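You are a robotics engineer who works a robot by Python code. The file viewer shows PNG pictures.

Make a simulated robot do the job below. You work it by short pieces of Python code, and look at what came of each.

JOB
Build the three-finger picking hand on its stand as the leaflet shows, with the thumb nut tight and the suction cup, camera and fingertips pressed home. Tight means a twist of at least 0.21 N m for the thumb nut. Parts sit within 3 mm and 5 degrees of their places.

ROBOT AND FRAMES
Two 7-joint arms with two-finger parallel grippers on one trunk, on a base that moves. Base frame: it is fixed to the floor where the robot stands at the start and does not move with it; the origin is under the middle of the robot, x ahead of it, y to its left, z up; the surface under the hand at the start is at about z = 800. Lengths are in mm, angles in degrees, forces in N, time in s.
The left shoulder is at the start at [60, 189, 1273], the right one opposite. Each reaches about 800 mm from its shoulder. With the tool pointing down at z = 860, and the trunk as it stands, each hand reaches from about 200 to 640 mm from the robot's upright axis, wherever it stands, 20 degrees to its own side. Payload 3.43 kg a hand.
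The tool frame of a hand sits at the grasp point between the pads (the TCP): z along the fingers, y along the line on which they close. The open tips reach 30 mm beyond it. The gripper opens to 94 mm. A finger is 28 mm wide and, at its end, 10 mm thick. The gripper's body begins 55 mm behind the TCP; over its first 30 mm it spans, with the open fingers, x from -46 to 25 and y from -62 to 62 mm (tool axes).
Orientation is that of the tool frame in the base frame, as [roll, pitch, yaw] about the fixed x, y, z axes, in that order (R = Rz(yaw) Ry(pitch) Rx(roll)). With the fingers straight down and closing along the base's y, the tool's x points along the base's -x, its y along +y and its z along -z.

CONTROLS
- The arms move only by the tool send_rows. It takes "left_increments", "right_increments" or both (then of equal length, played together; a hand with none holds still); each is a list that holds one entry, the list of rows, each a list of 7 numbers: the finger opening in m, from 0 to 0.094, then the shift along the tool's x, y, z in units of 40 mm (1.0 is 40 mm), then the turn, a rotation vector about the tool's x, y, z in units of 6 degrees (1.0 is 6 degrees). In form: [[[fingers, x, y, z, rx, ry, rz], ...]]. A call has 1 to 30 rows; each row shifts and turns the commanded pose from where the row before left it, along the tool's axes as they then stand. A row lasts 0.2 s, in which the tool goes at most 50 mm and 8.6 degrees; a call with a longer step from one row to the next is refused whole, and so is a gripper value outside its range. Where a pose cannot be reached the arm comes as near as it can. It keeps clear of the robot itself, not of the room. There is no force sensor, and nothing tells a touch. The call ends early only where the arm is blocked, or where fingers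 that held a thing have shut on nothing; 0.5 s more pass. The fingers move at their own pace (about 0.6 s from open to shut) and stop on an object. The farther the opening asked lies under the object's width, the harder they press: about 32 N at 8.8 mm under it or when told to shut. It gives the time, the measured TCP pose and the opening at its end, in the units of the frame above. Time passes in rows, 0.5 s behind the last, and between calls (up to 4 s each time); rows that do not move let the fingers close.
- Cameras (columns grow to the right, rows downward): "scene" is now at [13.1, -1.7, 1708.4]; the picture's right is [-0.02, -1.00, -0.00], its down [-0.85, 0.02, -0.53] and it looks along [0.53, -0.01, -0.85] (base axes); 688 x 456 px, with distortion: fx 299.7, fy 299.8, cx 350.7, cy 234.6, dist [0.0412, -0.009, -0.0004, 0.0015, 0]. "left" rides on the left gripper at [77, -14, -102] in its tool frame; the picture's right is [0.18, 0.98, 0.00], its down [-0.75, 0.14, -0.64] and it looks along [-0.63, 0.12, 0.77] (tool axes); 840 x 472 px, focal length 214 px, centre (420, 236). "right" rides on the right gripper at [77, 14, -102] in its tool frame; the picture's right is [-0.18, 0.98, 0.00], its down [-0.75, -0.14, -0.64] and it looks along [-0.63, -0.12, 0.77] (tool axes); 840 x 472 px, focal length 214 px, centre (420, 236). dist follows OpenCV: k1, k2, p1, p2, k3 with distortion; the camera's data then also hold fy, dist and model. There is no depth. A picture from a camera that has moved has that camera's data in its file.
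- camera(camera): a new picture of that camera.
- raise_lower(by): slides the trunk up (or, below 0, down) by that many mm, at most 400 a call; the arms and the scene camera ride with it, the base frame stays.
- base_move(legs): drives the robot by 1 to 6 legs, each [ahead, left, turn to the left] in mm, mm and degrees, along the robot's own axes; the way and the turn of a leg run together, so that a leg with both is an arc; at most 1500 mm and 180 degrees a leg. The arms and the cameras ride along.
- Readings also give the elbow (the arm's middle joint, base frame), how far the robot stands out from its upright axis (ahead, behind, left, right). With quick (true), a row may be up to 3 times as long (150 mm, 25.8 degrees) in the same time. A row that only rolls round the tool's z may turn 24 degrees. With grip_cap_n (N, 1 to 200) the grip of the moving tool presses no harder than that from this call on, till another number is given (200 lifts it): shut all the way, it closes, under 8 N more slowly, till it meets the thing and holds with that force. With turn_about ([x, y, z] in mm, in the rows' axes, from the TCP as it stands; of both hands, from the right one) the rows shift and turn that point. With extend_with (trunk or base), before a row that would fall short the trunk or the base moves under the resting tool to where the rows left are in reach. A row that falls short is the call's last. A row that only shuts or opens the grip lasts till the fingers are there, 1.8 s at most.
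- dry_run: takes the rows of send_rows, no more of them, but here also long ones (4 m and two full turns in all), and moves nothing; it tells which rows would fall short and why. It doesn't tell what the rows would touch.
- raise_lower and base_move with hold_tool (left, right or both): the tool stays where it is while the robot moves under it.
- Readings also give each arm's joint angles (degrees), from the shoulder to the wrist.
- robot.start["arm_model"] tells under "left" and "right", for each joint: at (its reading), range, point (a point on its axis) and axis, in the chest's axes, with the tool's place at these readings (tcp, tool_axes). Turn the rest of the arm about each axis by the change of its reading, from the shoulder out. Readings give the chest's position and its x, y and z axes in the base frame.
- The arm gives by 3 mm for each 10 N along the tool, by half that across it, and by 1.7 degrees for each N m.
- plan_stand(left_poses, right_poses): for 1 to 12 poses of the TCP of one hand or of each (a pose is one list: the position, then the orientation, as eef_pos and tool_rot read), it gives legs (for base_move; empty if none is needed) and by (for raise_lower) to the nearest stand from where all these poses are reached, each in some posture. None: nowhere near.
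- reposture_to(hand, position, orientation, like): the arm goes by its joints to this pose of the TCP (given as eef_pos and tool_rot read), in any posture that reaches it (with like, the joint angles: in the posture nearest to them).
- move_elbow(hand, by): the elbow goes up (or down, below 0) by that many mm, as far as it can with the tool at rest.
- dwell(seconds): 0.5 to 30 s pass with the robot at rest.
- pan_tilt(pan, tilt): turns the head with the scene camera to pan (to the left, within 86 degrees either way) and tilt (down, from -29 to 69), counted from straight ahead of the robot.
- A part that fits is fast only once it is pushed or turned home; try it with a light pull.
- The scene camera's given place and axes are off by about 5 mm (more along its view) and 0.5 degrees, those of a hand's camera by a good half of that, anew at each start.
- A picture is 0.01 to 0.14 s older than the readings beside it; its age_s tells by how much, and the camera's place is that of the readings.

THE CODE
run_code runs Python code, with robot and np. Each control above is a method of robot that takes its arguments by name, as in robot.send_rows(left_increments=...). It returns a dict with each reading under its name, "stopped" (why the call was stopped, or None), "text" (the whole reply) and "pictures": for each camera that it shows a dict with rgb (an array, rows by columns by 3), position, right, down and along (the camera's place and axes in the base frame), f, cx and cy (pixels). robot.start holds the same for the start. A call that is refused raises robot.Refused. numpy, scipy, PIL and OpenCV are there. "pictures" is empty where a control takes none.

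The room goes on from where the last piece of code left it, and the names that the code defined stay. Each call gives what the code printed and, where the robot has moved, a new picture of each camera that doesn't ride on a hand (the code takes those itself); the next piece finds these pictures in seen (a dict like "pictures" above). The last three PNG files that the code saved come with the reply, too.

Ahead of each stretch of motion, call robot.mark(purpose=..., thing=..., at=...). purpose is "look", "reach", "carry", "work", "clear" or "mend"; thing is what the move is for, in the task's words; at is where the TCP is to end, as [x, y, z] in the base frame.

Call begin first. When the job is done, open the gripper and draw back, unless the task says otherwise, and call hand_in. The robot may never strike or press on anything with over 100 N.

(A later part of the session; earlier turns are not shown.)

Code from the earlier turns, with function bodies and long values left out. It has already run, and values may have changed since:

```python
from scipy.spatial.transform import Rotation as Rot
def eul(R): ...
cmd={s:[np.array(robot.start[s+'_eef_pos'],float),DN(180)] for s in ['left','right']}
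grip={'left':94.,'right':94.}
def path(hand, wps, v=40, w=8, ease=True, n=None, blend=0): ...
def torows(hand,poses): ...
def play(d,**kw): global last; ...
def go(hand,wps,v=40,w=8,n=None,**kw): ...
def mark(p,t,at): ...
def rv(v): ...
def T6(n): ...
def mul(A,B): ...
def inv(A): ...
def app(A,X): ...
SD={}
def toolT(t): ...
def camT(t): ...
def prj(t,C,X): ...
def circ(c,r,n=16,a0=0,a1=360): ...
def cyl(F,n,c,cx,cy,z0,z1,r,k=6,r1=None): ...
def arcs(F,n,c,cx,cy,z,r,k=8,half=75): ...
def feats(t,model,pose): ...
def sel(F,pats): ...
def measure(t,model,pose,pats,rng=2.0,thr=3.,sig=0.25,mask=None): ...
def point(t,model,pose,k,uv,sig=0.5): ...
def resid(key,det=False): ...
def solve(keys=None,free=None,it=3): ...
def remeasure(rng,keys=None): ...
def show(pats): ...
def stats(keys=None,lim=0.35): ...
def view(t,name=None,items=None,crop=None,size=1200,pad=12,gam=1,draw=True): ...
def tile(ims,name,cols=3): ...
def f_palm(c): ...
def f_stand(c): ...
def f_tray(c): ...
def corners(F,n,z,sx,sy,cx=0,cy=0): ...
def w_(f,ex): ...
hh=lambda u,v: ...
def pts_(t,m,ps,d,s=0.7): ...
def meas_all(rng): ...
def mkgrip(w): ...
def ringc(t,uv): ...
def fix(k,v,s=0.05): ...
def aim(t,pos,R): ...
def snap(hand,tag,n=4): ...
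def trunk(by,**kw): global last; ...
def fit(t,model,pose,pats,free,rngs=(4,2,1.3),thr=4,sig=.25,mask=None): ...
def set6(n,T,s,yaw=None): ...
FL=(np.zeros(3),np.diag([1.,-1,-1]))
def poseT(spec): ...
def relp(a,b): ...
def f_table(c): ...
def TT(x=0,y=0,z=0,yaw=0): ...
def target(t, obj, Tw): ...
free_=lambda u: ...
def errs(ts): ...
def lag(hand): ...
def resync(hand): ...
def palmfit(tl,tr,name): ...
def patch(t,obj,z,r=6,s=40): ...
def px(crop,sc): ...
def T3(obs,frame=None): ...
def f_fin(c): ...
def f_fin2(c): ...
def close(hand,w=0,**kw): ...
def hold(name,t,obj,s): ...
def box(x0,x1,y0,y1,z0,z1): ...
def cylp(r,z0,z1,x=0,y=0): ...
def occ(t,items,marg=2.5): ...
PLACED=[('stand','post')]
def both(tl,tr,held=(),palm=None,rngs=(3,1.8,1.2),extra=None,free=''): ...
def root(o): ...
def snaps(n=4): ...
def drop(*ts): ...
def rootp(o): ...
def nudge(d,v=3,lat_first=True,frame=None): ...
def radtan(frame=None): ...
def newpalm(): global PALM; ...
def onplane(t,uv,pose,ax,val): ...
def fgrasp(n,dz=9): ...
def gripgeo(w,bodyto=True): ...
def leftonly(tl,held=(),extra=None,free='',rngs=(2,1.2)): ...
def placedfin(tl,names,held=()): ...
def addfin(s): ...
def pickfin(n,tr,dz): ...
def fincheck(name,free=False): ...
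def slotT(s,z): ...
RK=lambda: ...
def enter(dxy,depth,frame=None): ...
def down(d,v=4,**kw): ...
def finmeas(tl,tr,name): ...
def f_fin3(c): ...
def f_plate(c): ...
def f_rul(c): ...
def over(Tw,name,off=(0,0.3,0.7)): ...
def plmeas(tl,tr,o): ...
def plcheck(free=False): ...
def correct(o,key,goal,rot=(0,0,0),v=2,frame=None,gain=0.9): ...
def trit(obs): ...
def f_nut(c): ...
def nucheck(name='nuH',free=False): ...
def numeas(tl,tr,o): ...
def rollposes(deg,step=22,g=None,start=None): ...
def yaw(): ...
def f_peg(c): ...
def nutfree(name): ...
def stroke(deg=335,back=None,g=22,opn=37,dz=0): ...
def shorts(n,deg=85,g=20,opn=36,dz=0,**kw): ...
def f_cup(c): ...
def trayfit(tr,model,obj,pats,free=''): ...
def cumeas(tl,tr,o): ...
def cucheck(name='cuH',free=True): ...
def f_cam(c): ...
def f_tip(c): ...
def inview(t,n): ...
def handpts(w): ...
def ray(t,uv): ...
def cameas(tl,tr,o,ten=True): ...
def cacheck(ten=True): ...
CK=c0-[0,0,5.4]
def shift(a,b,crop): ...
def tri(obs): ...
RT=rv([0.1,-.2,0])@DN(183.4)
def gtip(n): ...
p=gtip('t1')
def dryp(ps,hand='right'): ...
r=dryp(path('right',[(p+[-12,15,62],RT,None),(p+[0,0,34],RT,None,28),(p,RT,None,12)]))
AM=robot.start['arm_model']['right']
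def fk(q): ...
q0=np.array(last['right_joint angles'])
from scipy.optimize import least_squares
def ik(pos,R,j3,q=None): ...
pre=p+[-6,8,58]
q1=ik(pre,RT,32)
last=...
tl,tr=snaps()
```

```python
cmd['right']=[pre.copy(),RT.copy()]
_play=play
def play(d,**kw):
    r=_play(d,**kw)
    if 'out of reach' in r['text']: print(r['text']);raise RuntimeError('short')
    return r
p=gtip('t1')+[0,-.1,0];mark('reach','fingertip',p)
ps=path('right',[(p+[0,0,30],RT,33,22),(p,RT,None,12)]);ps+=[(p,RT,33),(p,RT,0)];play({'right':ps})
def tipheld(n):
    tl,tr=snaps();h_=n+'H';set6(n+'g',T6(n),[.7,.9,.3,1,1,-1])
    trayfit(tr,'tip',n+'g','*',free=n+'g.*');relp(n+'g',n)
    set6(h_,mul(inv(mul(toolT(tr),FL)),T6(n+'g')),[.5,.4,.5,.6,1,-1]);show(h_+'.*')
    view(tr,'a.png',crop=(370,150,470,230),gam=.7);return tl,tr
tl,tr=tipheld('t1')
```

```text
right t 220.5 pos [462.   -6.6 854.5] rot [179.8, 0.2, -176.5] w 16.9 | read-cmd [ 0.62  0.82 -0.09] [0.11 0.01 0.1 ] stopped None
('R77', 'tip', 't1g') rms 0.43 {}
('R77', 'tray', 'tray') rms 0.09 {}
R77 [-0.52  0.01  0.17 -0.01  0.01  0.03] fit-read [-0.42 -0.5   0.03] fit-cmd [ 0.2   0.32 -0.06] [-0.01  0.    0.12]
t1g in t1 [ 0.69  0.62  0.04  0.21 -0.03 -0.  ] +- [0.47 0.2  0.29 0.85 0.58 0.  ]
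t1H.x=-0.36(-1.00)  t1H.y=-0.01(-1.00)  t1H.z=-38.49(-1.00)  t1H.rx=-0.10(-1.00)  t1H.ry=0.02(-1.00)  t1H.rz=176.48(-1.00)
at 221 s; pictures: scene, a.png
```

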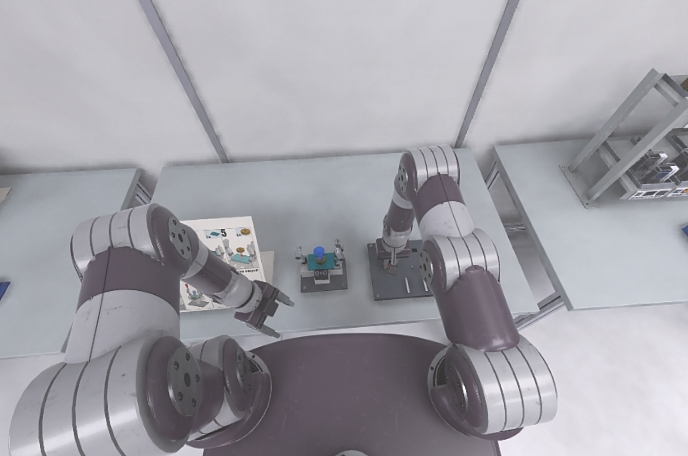

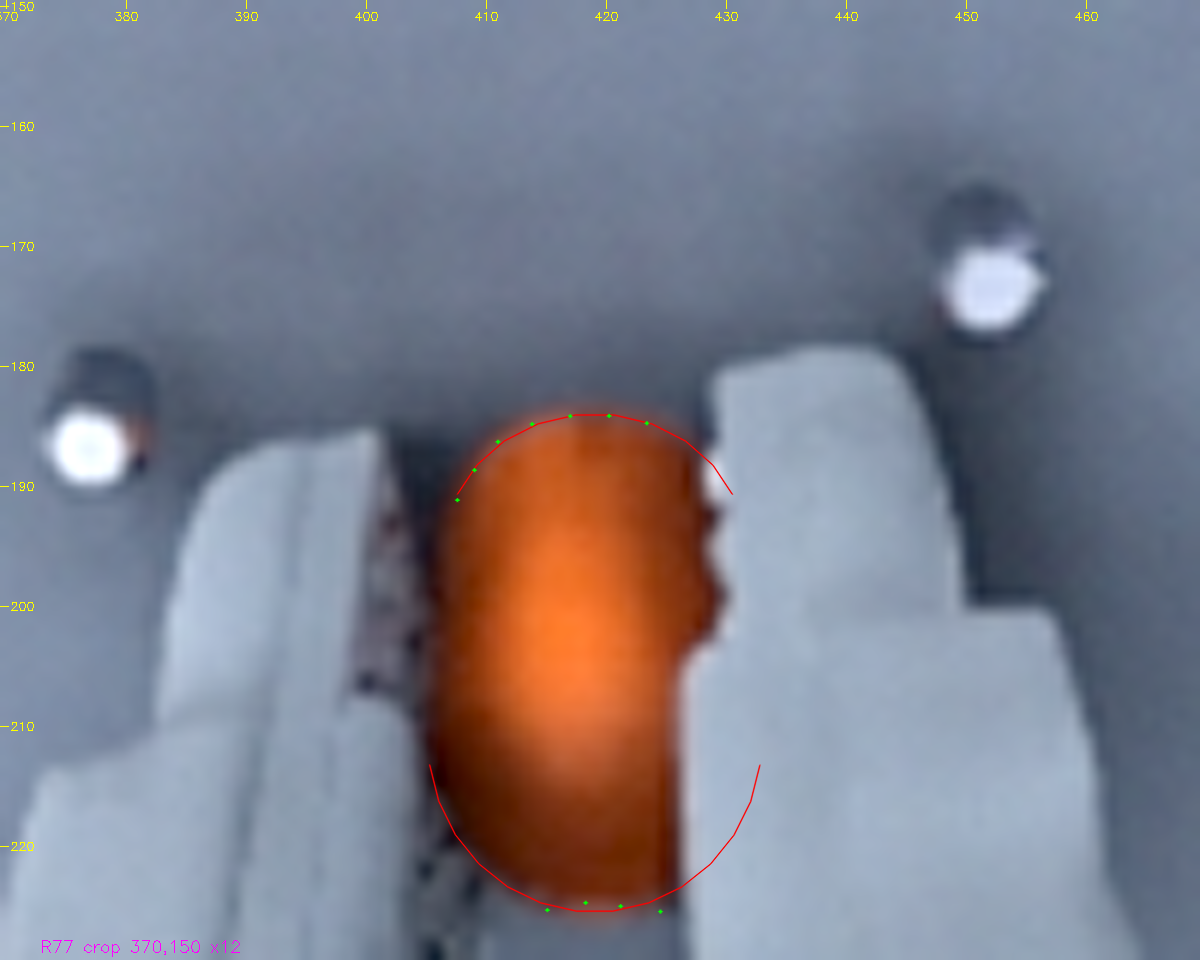

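```python
def timeas(tl,tr,o,pg):
    def f(rg):
        gr=[('tool@'+tr,gripgeo(SD[tr]['w']))]
        near=[('tool@'+tr,[g for g in gripgeo(SD[tr]['w'],False) if np.linalg.norm(app(toolT(tr),g.mean(0))[:2]-camT(tl)[0][:2])<np.linalg.norm(poseT(o)[0][:2]-camT(tl)[0][:2])+3])]
        others=[x for x in PLACED if x[1]=='tip']
        measure(tl,'tip',o,'*',rg,4,.25,occ(tl,near,1.2))
        measure(tr,'tip',o,'bN dome',rg,4,.3,occ(tr,others,1))
        for n in FREEPG:
            n_=pg if pg.startswith(n) else n
            measure(tl,'peg',n_,'s? tX _topF _topB _topR',min(rg,1.5),3,.3,occ(tl,gr+[(o,'tip')]+others,1))
            measure(tr,'peg',n_,'s? tX _top?',min(rg,2),3,.3,occ(tr,[(o,'tip')]+others,1))
    return f
FREEPG=['pgA','pgB','pgT']
def ticheck(h_,pg,pic=True,freepg=True):
    tl,tr=snaps();o=h_+'@'+tr
    both(tl,tr,[(o,'tip')],extra=timeas(tl,tr,o,pg),free=h_+'.* '+(pg+'.*' if freepg else ''),rngs=(3,3,1.5,1.2));q=relp(o,pg);relp(pg,'stand');show(h_+'.*')
    if pic:
        ims=[]
        for t in(tl,tr):
            u=prj(t,camT(t),app(T6(pg),[0,0,12])[None])[0].astype(int);s=45 if t==tl and 'T' in pg else 30
            for d in(True,False): ims.append(view(t,None,[('tip',o,None),('peg',pg,None)],crop=(u[0]-s,u[1]-s,u[0]+s,u[1]+s),size=720,gam=.8,draw=d))
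        tile(ims,'a.png',2)
    return tl,tr,o,q
def tiphover(h_,pg,dz=19):
    p,R=over((T6(pg)[0]+[0,0,dz],np.eye(3)),h_,off=(0,0.3,-0.3));return p,R
set6('pgB2',T6('pgB'),[.5,.5,.15,.3,.3,.5])
p,R=tiphover('t1H','pgB2');print(p,eul(R))
c0,R0_=cmd['right'][0].copy(),cmd['right'][1].copy()
wp=[(c0+[0,0,22],R0_,None,22),(c0+[0,18,90],R,None),(p+[0,-70,6],R,None),(p+[0,-28,17],R,None,30),(p+[0,-5,12],R,None,20),(p,R,None,10)]
ps=path('right',wp);r=dryp(ps);assert 'every row' in r['text']
mark('carry','fingertip',p);play({'right':ps})
tl,tr,o,q=ticheck('t1H','pgB2')
```

```text
[ 456.25  153.55 1042.43] [ 179.97    0.3  -176.48]
every row is in reach
right t 223.2 pos [ 456.3  154.  1042.4] rot [179.8, 0.2, -176.5] w 16.9 | read-cmd [ 0.05  0.45 -0.03] [ 0.16  0.11 -0.02] stopped None
L78/palm 0.23 L78/stand 0.15 L78/table 0.29 R78/palm 0.44 R78/stand 0.24 R78/tray 0.08 L78/tip 0.15 R78/tip 0.15 L78/peg 0.61 R78/peg 0.63 L78/peg 0.34 R78/peg 0.33 L78/peg 0.42 R78/peg 0.44
palm_8 in stand [-0.09  0.4  88.94  0.07  0.05  0.06] +- [0.1  0.13 0.09 0.03 0.03 0.12]
R78 [ 0.42 -0.61 -0.3  -0.23  0.18  0.02] fit-read [ 0.66 -0.14 -0.26] fit-cmd [ 0.7   0.31 -0.29] [-0.1   0.31  0.01]
t1H@R78 in pgB2 [ 0.72 -0.21 19.38 -0.19 -0.36 -3.35] +- [0.14 0.19 0.12 0.56 0.5  0.47]
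pgB2 in stand [ 14.46 -52.79 178.69   0.32   0.04  -0.03] +- [0.1  0.12 0.09 0.29 0.27 0.47]
t1H.x=0.05(0.11)  t1H.y=-0.07(0.13)  t1H.z=-37.76(0.15)  t1H.rx=-0.16(0.48)  t1H.ry=0.33(0.42)  t1H.rz=176.48(-1.00)
at 223 s; pictures: scene, a.png
```

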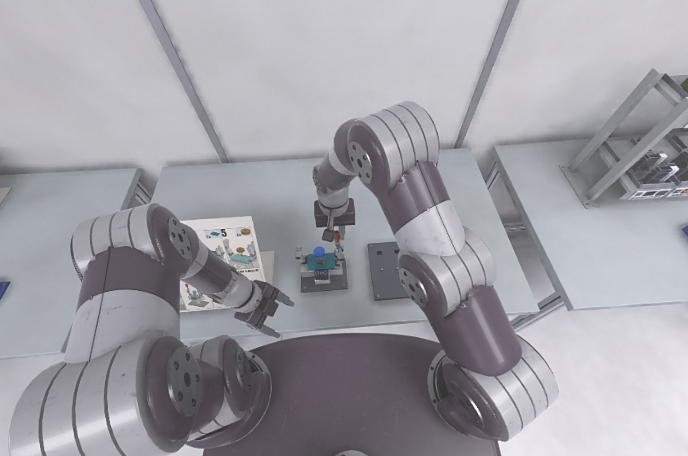

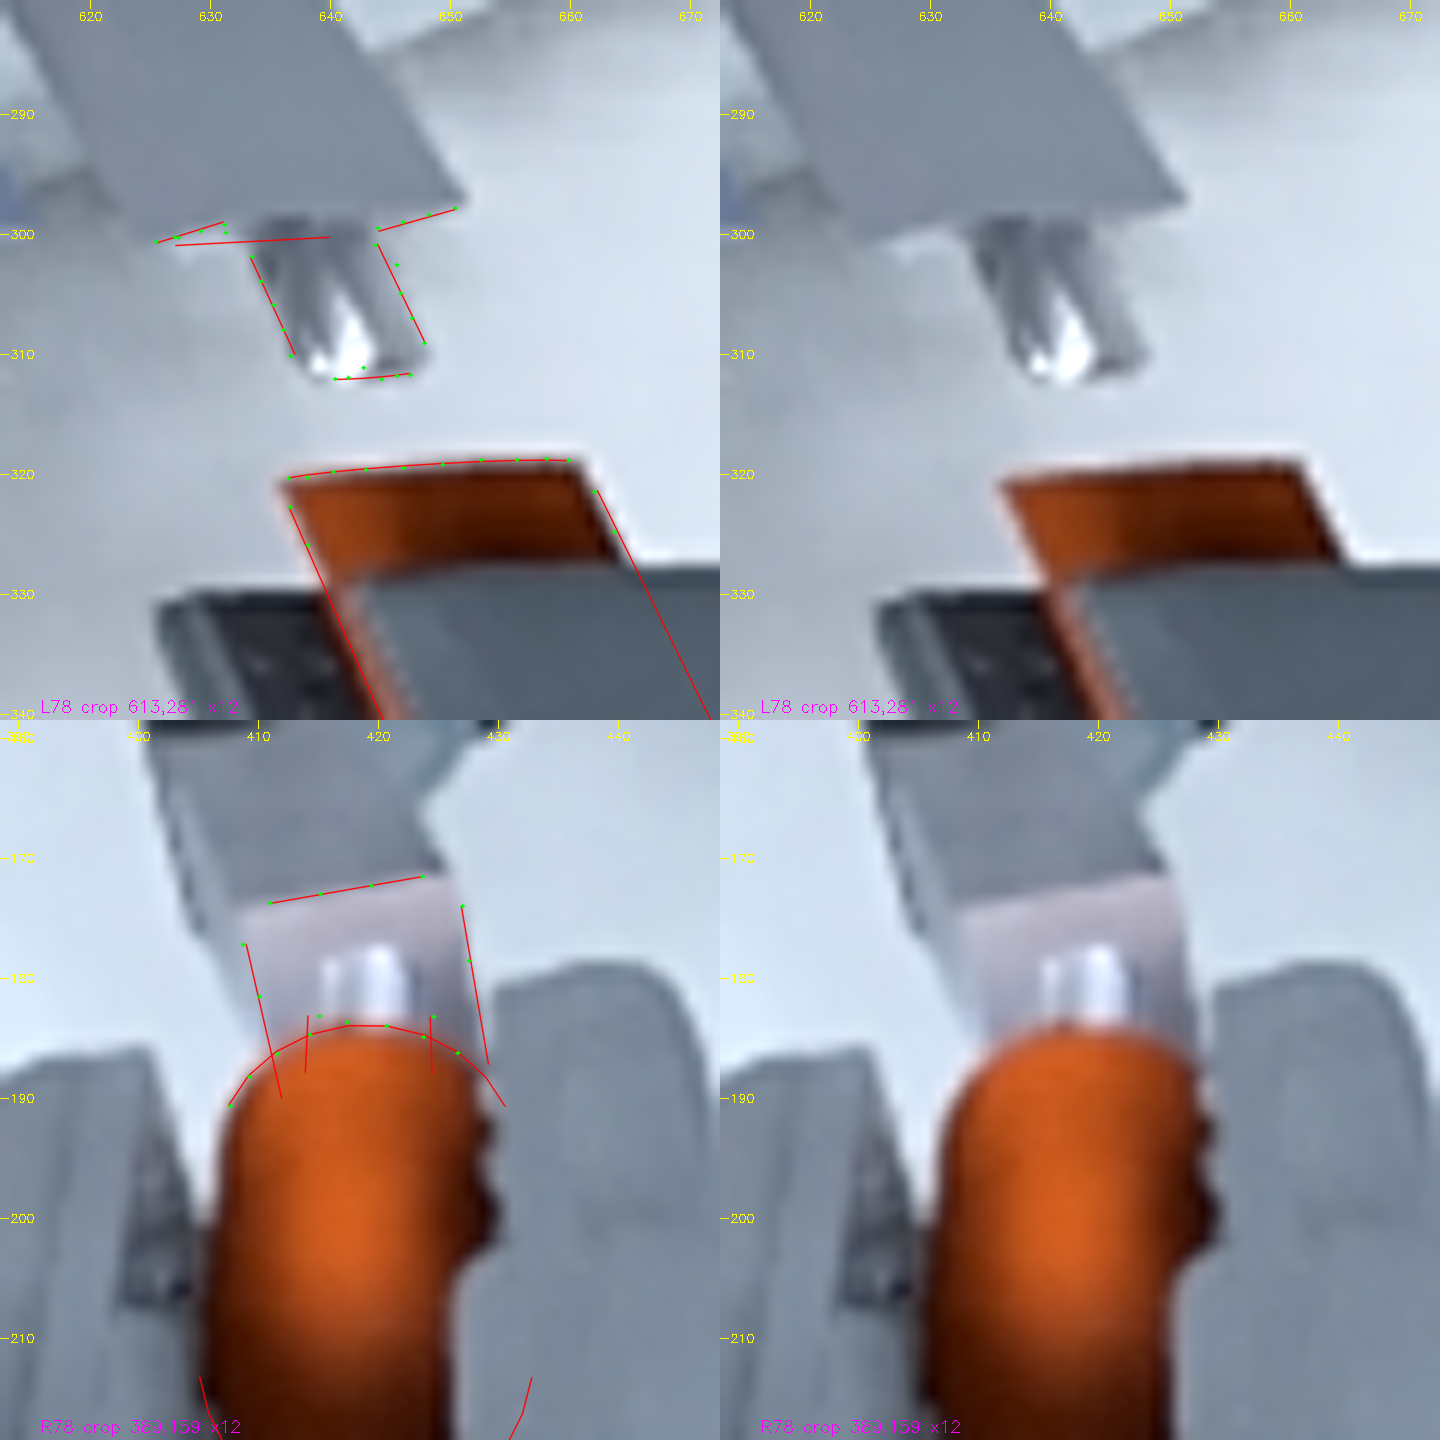

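```python
mark('carry','fingertip',cmd['right'][0]-[0,0,6])
correct(o,[0,0,0],[0,0,13.5],v=3,frame='pgB2',gain=.8)
tl,tr,o,q=ticheck('t1H','pgB2')
```

```text
right t 224.0 pos [ 455.6  154.  1035.7] rot [179.8, 0.2, -176.5] w 16.9 | read-cmd [-0.06  0.29 -0.85] [ 0.16  0.11 -0.02] stopped None
L79/palm 0.29 L79/stand 0.12 L79/table 0.18 R79/palm 0.53 R79/stand 0.17 R79/tray 0.09 L79/tip 0.36 R79/tip 0.38 L79/peg 0.56 R79/peg 0.71 L79/peg 0.21 R79/peg 0.11 L79/peg 0.45 R79/peg 0.45
palm_8 in stand [ 0.06  0.32 88.89  0.07  0.06 -0.13] +- [0.09 0.13 0.09 0.03 0.03 0.1 ]
R79 [ 0.48 -0.24  0.1  -0.14  0.1   0.04] fit-read [ 0.31 -0.2  -0.11] fit-cmd [ 0.25  0.09 -0.97] [-0.03  0.24  0.01]
t1H@R79 in pgB2 [-0.08  0.1  12.8   0.02 -0.59 -3.27] +- [0.15 0.21 0.13 0.56 0.52 0.49]
pgB2 in stand [ 14.33 -52.99 178.7    0.3   -0.02  -0.1 ] +- [0.12 0.16 0.1  0.29 0.27 0.49]
t1H.x=0.01(0.12)  t1H.y=-0.19(0.14)  t1H.z=-37.77(0.15)  t1H.rx=-0.27(0.49)  t1H.ry=0.56(0.44)  t1H.rz=176.48(-1.00)
at 224 s; pictures: scene, a.png
```

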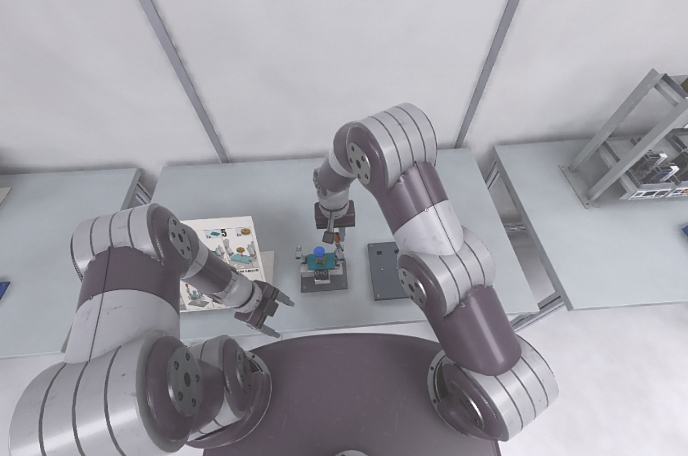

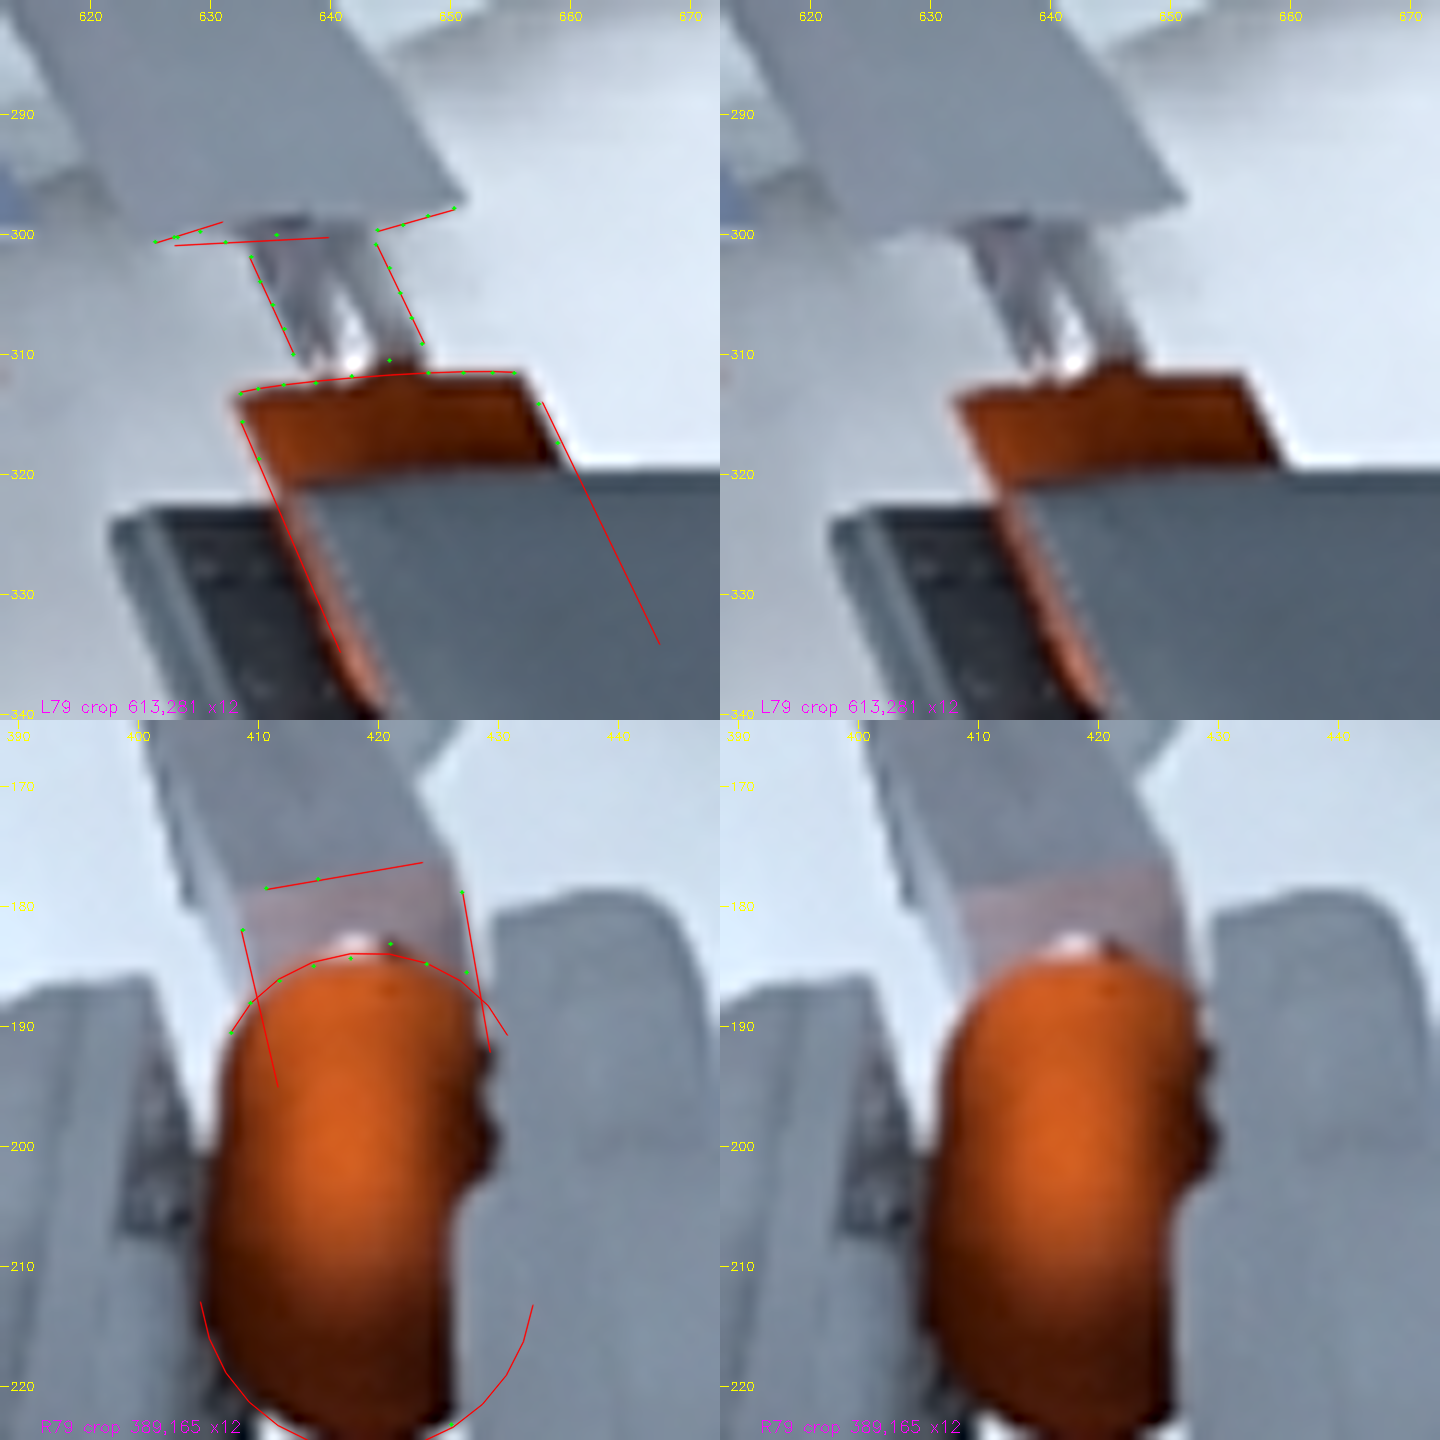

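```python
mark('work','fingertip',cmd['right'][0]-[0,0,7])
enter((0,0),7)
tl,tr,o,q=ticheck('t1H','pgB2')
```

```text
right t 225.5 pos [ 456.   152.9 1030.5] rot [179.8, 0.1, -176.5] w 16.9 | read-cmd [ 0.34 -0.81  0.95] [ 0.16  0.21 -0.02] stopped None
L80/palm 0.23 L80/stand 0.14 L80/table 0.16 R80/palm 0.50 R80/stand 0.26 R80/tray 0.08 L80/tip 0.11 R80/tip 0.21 L80/peg 0.61 R80/peg 0.56 L80/peg 0.20 R80/peg 0.15 L80/peg 0.42 R80/peg 0.36
palm_8 in stand [-0.67  0.45 89.    0.07  0.06 -0.33] +- [0.08 0.12 0.09 0.03 0.03 0.1 ]
R80 [ 0.49  0.66 -0.17 -0.14  0.06 -0.02] fit-read [-0.08  1.35 -1.28] fit-cmd [ 0.26  0.55 -0.33] [-0.08  0.25 -0.03]
t1H@R80 in pgB2 [-0.34  0.37  6.52 -0.08 -0.3  -3.25] +- [0.14 0.2  0.13 0.56 0.51 0.48]
pgB2 in stand [ 14.43 -52.99 178.7    0.26   0.02  -0.16] +- [0.11 0.15 0.1  0.29 0.28 0.48]
t1H.x=0.18(0.11)  t1H.y=-0.07(0.14)  t1H.z=-37.68(0.15)  t1H.rx=-0.20(0.49)  t1H.ry=0.25(0.43)  t1H.rz=176.48(-1.00)
at 226 s; pictures: scene, a.png
```

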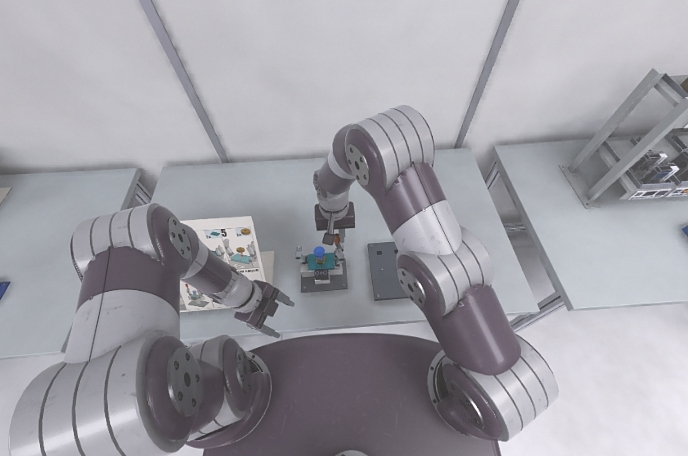

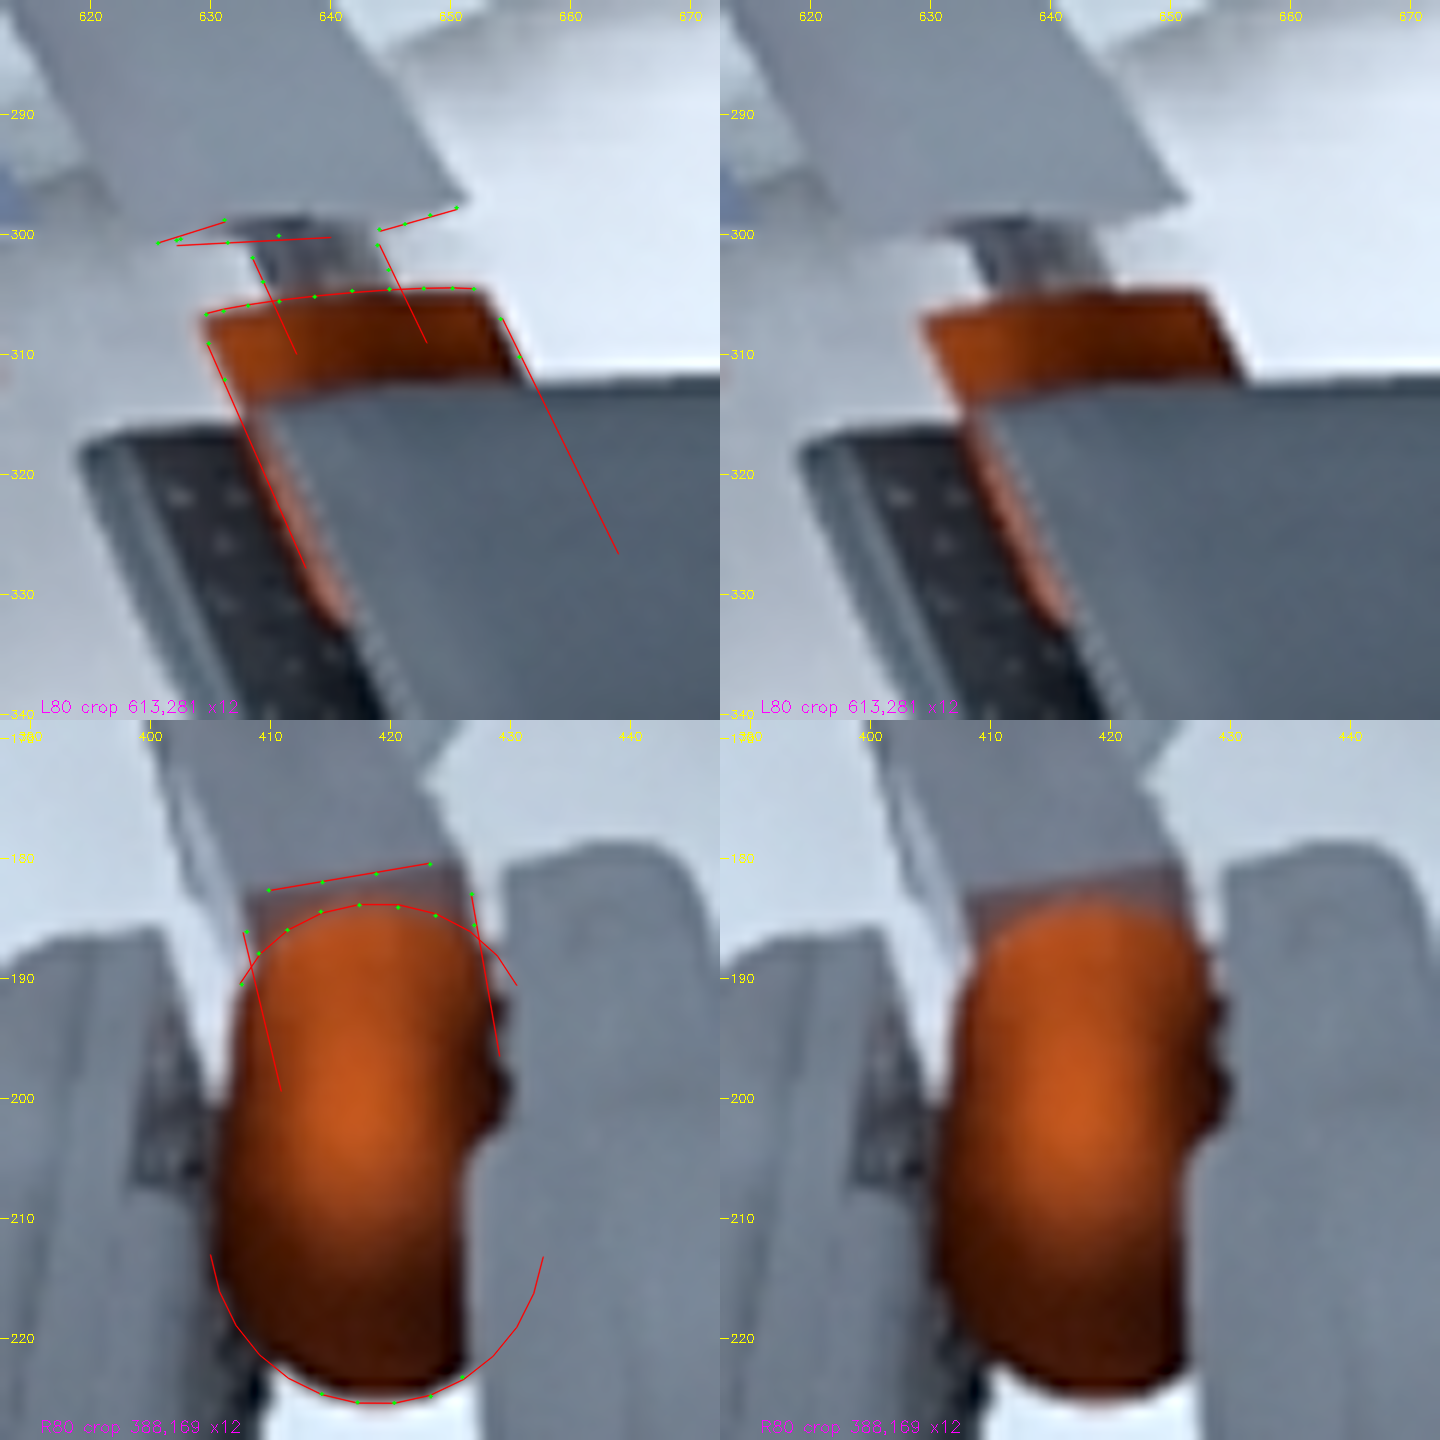

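```python
def tippress(q,over_=9.0):
    global CK
    c0=cmd['right'][0].copy();CK=c0-[0,0,q[2]];mark('work','fingertip',CK-[0,0,over_])
    go('right',[(CK,None,None,2.7),(CK-[0,0,over_],None,None,3.2)])
tippress(q)
tl,tr,o,q=ticheck('t1H','pgB2');TP=(tl,tr)
```

```text
right t 227.1 pos [ 456.2  154.  1023.4] rot [179.7, 0.5, -176.6] w 16.9 | read-cmd [0.54 0.29 9.37] [ 0.28 -0.18 -0.12] stopped None
L81/palm 0.27 L81/stand 0.16 L81/table 0.39 R81/palm 0.38 R81/stand 0.23 R81/tray 0.08 L81/tip 0.16 R81/tip 0.28 L81/peg 0.54 R81/peg 0.46 L81/peg 0.37 R81/peg 0.32
palm_8 in stand [-0.78  0.41 89.02  0.08  0.07 -0.42] +- [0.08 0.11 0.09 0.03 0.03 0.1 ]
R81 [ 0.03 -0.21 -0.39 -0.14  0.14 -0.02] fit-read [ 0.49  0.28 -0.5 ] fit-cmd [1.03 0.57 8.86] [ 0.05 -0.06 -0.06]
t1H@R81 in pgB2 [ 0.35  1.12 -0.19  0.04 -0.29 -3.43] +- [0.51 0.53 0.2  0.57 0.54 0.5 ]
pgB2 in stand [ 14.86 -53.7  178.93   0.19  -0.03  -0.02] +- [0.5  0.5  0.15 0.3  0.3  0.5 ]
t1H.x=0.04(0.12)  t1H.y=-0.08(0.16)  t1H.z=-37.84(0.15)  t1H.rx=-0.14(0.49)  t1H.ry=-0.03(0.45)  t1H.rz=176.48(-1.00)
at 227 s; pictures: scene, a.png
```

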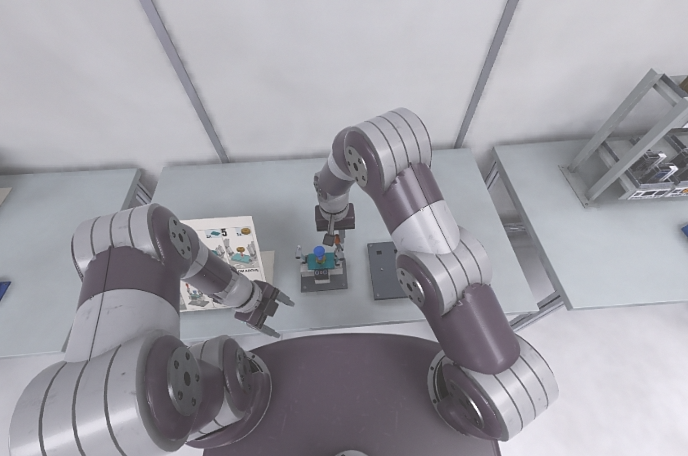

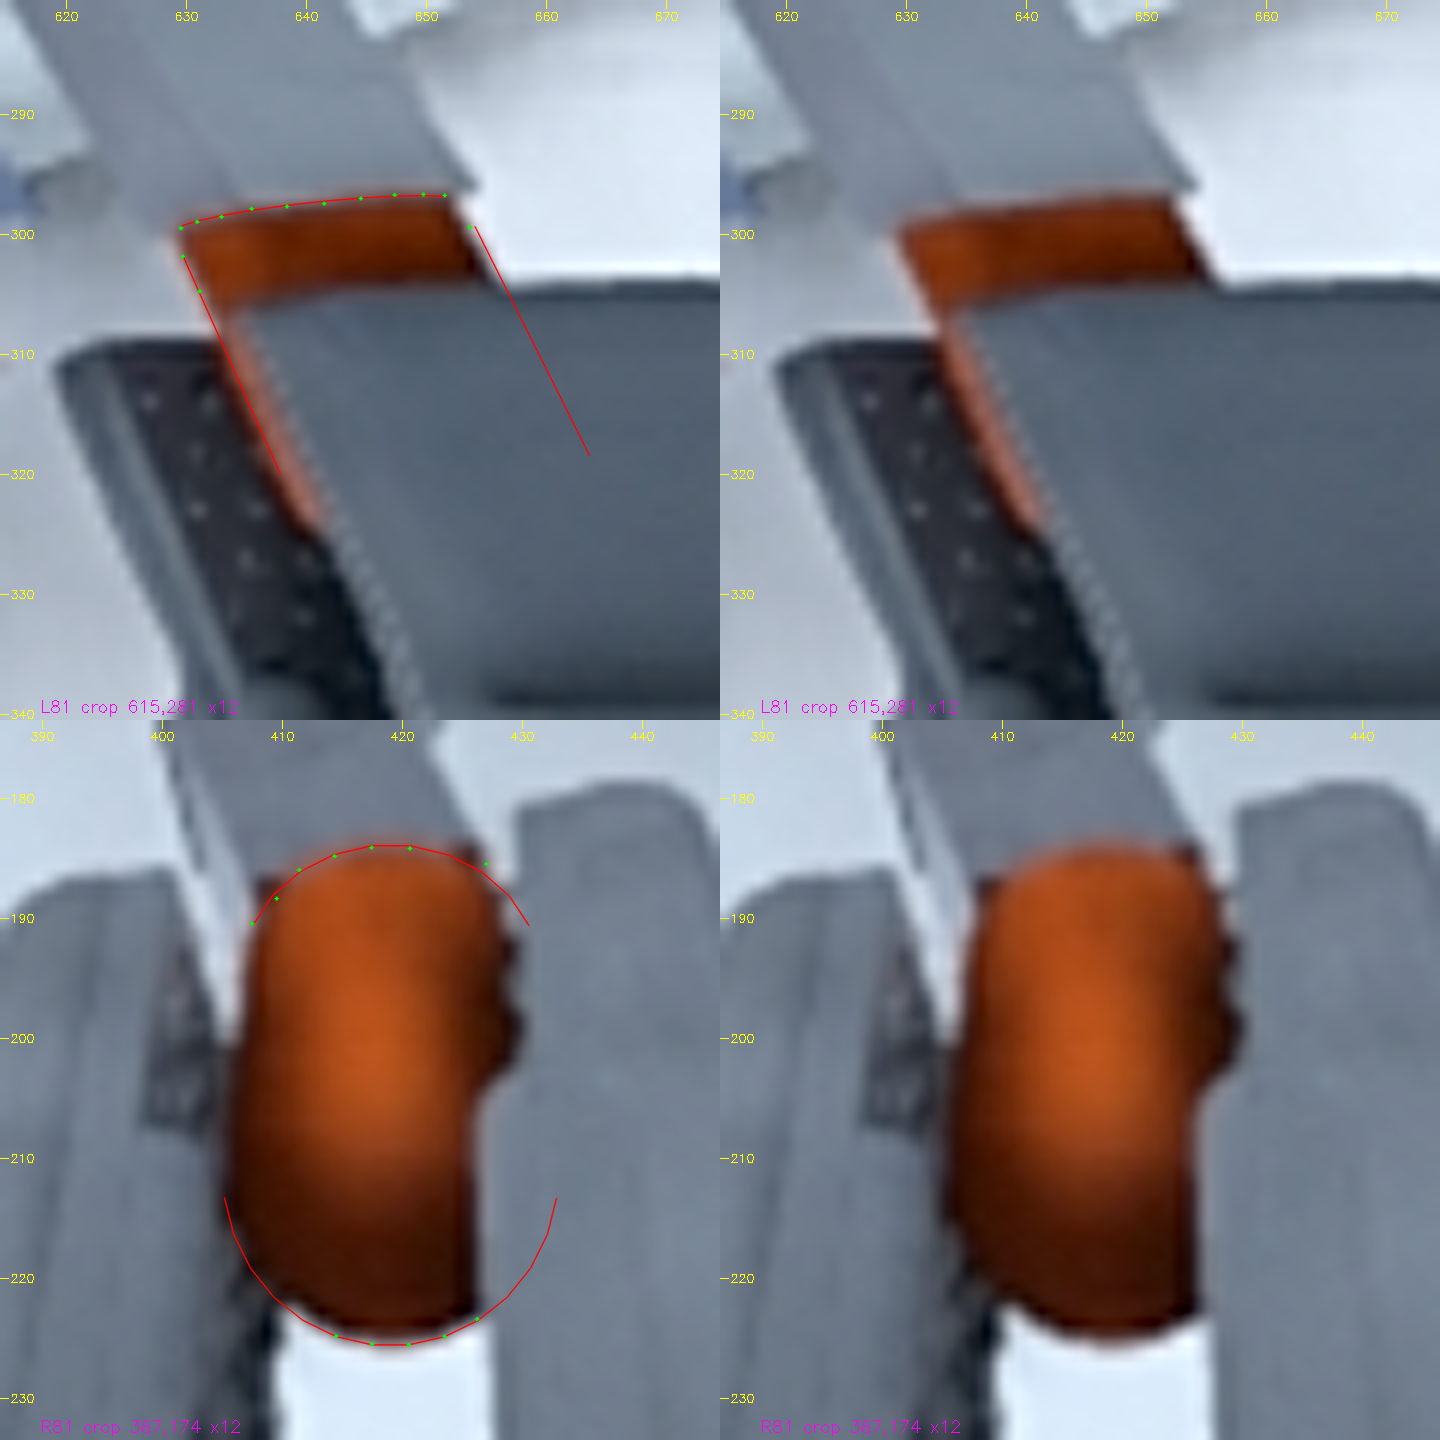

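```python
def tippull(tr,lead=2.2):
    pp=cmd['right'][0].copy();pp[2]=toolT(tr)[0][2]+lead;mark('work','fingertip',pp);go('right',[(pp,None,None,5)])
tippull(tr)
tl,tr,o,q=ticheck('t1H','pgB2')
```

```text
right t 228.2 pos [ 456.   153.7 1024.3] rot [179.7, 0.3, -176.5] w 16.9 | read-cmd [ 0.34 -0.01 -0.8 ] [ 0.27  0.02 -0.02] stopped None
L82/palm 0.30 L82/stand 0.14 L82/table 0.17 R82/palm 0.33 R82/stand 0.25 R82/tray 0.09 L82/tip 0.23 R82/tip 0.36 L82/peg 0.50 R82/peg 0.44 L82/peg 0.25 R82/peg 0.01 L82/peg 0.42 R82/peg 0.30
palm_8 in stand [-0.74  0.49 89.01  0.08  0.06 -0.39] +- [0.08 0.13 0.09 0.03 0.03 0.11]
R82 [ 0.58  0.48 -0.78 -0.19  0.16  0.02] fit-read [ 0.91  0.06 -1.28] fit-cmd [ 1.25  0.05 -2.07] [ 0.1   0.19 -0.04]
t1H@R82 in pgB2 [ 0.1   0.59 -0.02  0.03 -0.04 -3.42] +- [0.25 0.52 0.18 0.57 0.54 0.5 ]
pgB2 in stand [ 15.   -53.71 178.98   0.17  -0.    -0.01] +- [0.22 0.5  0.14 0.3  0.3  0.5 ]
t1H.x=0.17(0.12)  t1H.y=-0.03(0.15)  t1H.z=-37.75(0.15)  t1H.rx=-0.06(0.49)  t1H.ry=-0.06(0.44)  t1H.rz=176.48(-1.00)
at 228 s; pictures: scene, a.png
```

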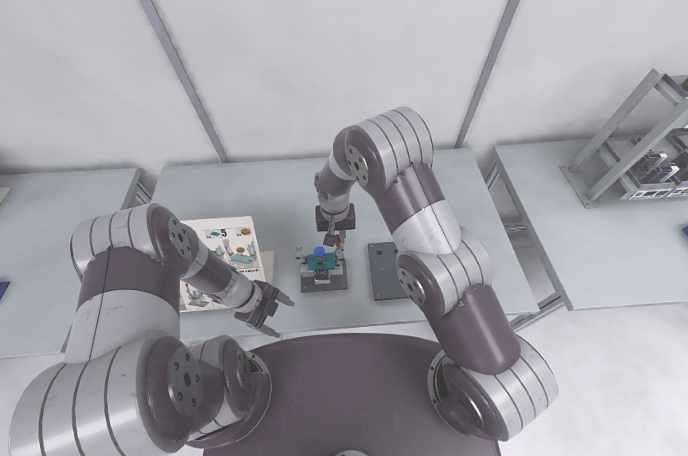

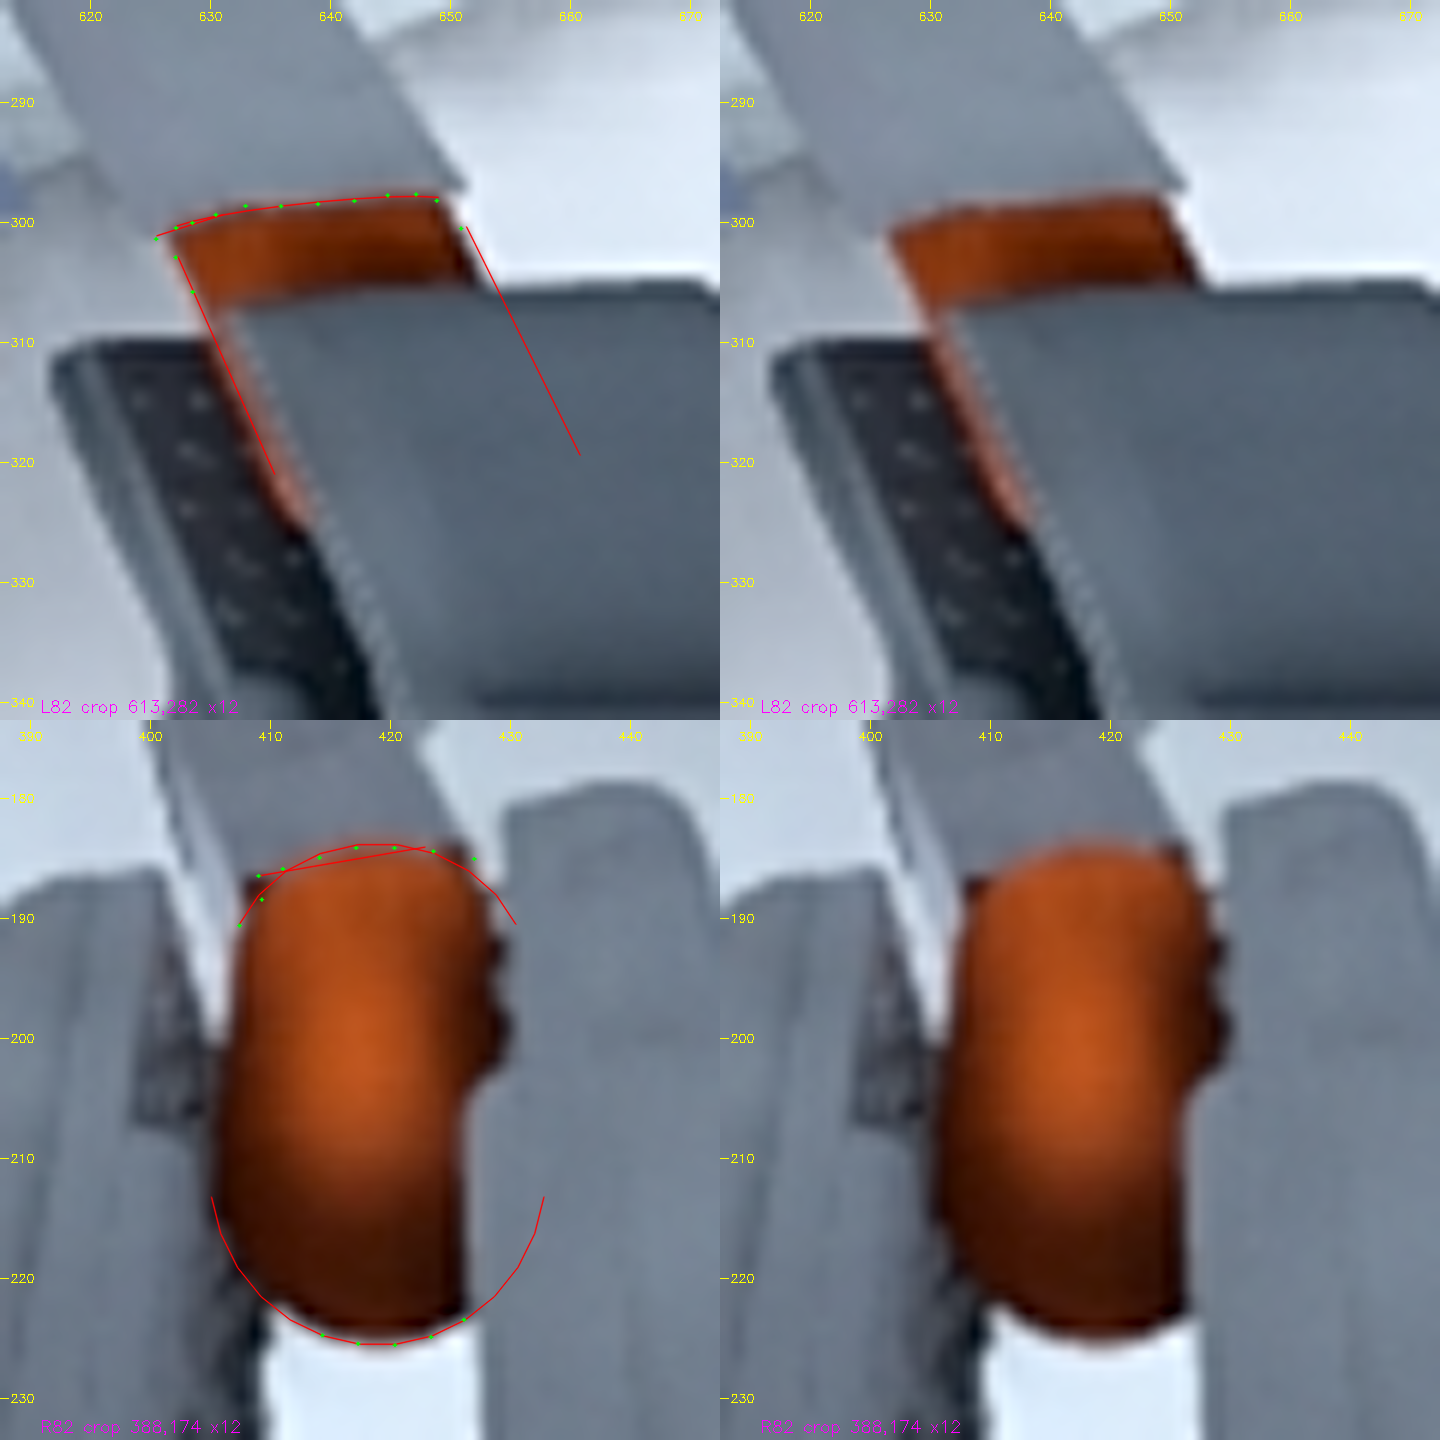

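```python
for t in('L78','L79','L80','L81','L82'): print(t,shift('L79',t,(660,180,750,260)))
print(shift('R81','R82',(340,60,500,170)))
```

```text
L78 [ 0.01 -0.01]
L79 [-0. -0.]
L80 [ 0.09 -0.06]
L81 [ 3.1  -1.41]
L82 [-0.85  0.07]
[0.51 0.22]
at 228 s; pictures: none, as the robot has not moved
```

```python
set6('tipB',poseT(o),[.5,.5,.5,1,1,-1]);PLACED.append(('tipB','tip'));FREEPG.remove('pgB')
def tiprelease(lead=2.1):
    c0,R0_=cmd['right'][0].copy(),cmd['right'][1].copy();up=c0+[0,0,29];mark('clear','fingertip',up)
    play({'right':[(c0-[0,0,lead],R0_,0),(c0-[0,0,lead],R0_,33)]+path('right',[(up,R0_,33)],v=17)})
tiprelease()
p=gtip('t2')+[-.1,-.3,0];c0=cmd['right'][0]
ps=path('right',[(c0+[0,-50,2],None,33),(p+[2,75,120],RT,None),(p+[0,12,62],RT,None),(p+[0,0,32],RT,None,28),(p,RT,None,12)]);ps+=[(p,RT,33),(p,RT,0)]
r=dryp(ps);assert 'every row' in r['text']
mark('reach','fingertip',p);play({'right':ps});print(last['right_joint angles'])
tl,tr=tipheld('t2')
view(tl,'b.png',[('tip','tipB','*')],crop=(580,260,700,350),gam=.8)
```

```text
right t 229.7 pos [ 455.4  153.7 1054.9] rot [179.8, 0.2, -176.5] w 32.8 | read-cmd [-0.26 -0.01  0.8 ] [ 0.16  0.11 -0.02] stopped None
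every row is in reach
right t 233.1 pos [ 447.3 -124.5  854.5] rot [179.8, 0.0, -176.5] w 16.8 | read-cmd [-0.13 -0.89  0.12] [0.1  0.21 0.1 ] stopped None
[9.3, 74.6, 0.0, 98.9, 2.1, 6.4, -14.8]
('R83', 'tip', 't2g') rms 0.15 {}
('R83', 'tray', 'tray') rms 0.05 {}
R83 [-0.35  0.38  0.23  0.01 -0.03  0.04] fit-read [-0.42 -0.31  0.13] fit-cmd [-0.55 -1.2   0.25] [0.1  0.16 0.1 ]
t2g in t2 [-1.22 -1.15 -0.06 -0.49  0.34 -0.  ] +- [0.17 0.22 0.29 0.75 0.5  0.  ]
t2H.x=0.60(-1.00)  t2H.y=0.05(-1.00)  t2H.z=-38.91(-1.00)  t2H.rx=0.77(-1.00)  t2H.ry=-0.23(-1.00)  t2H.rz=176.50(-1.00)
at 233 s; pictures: scene, a.png, b.png
```

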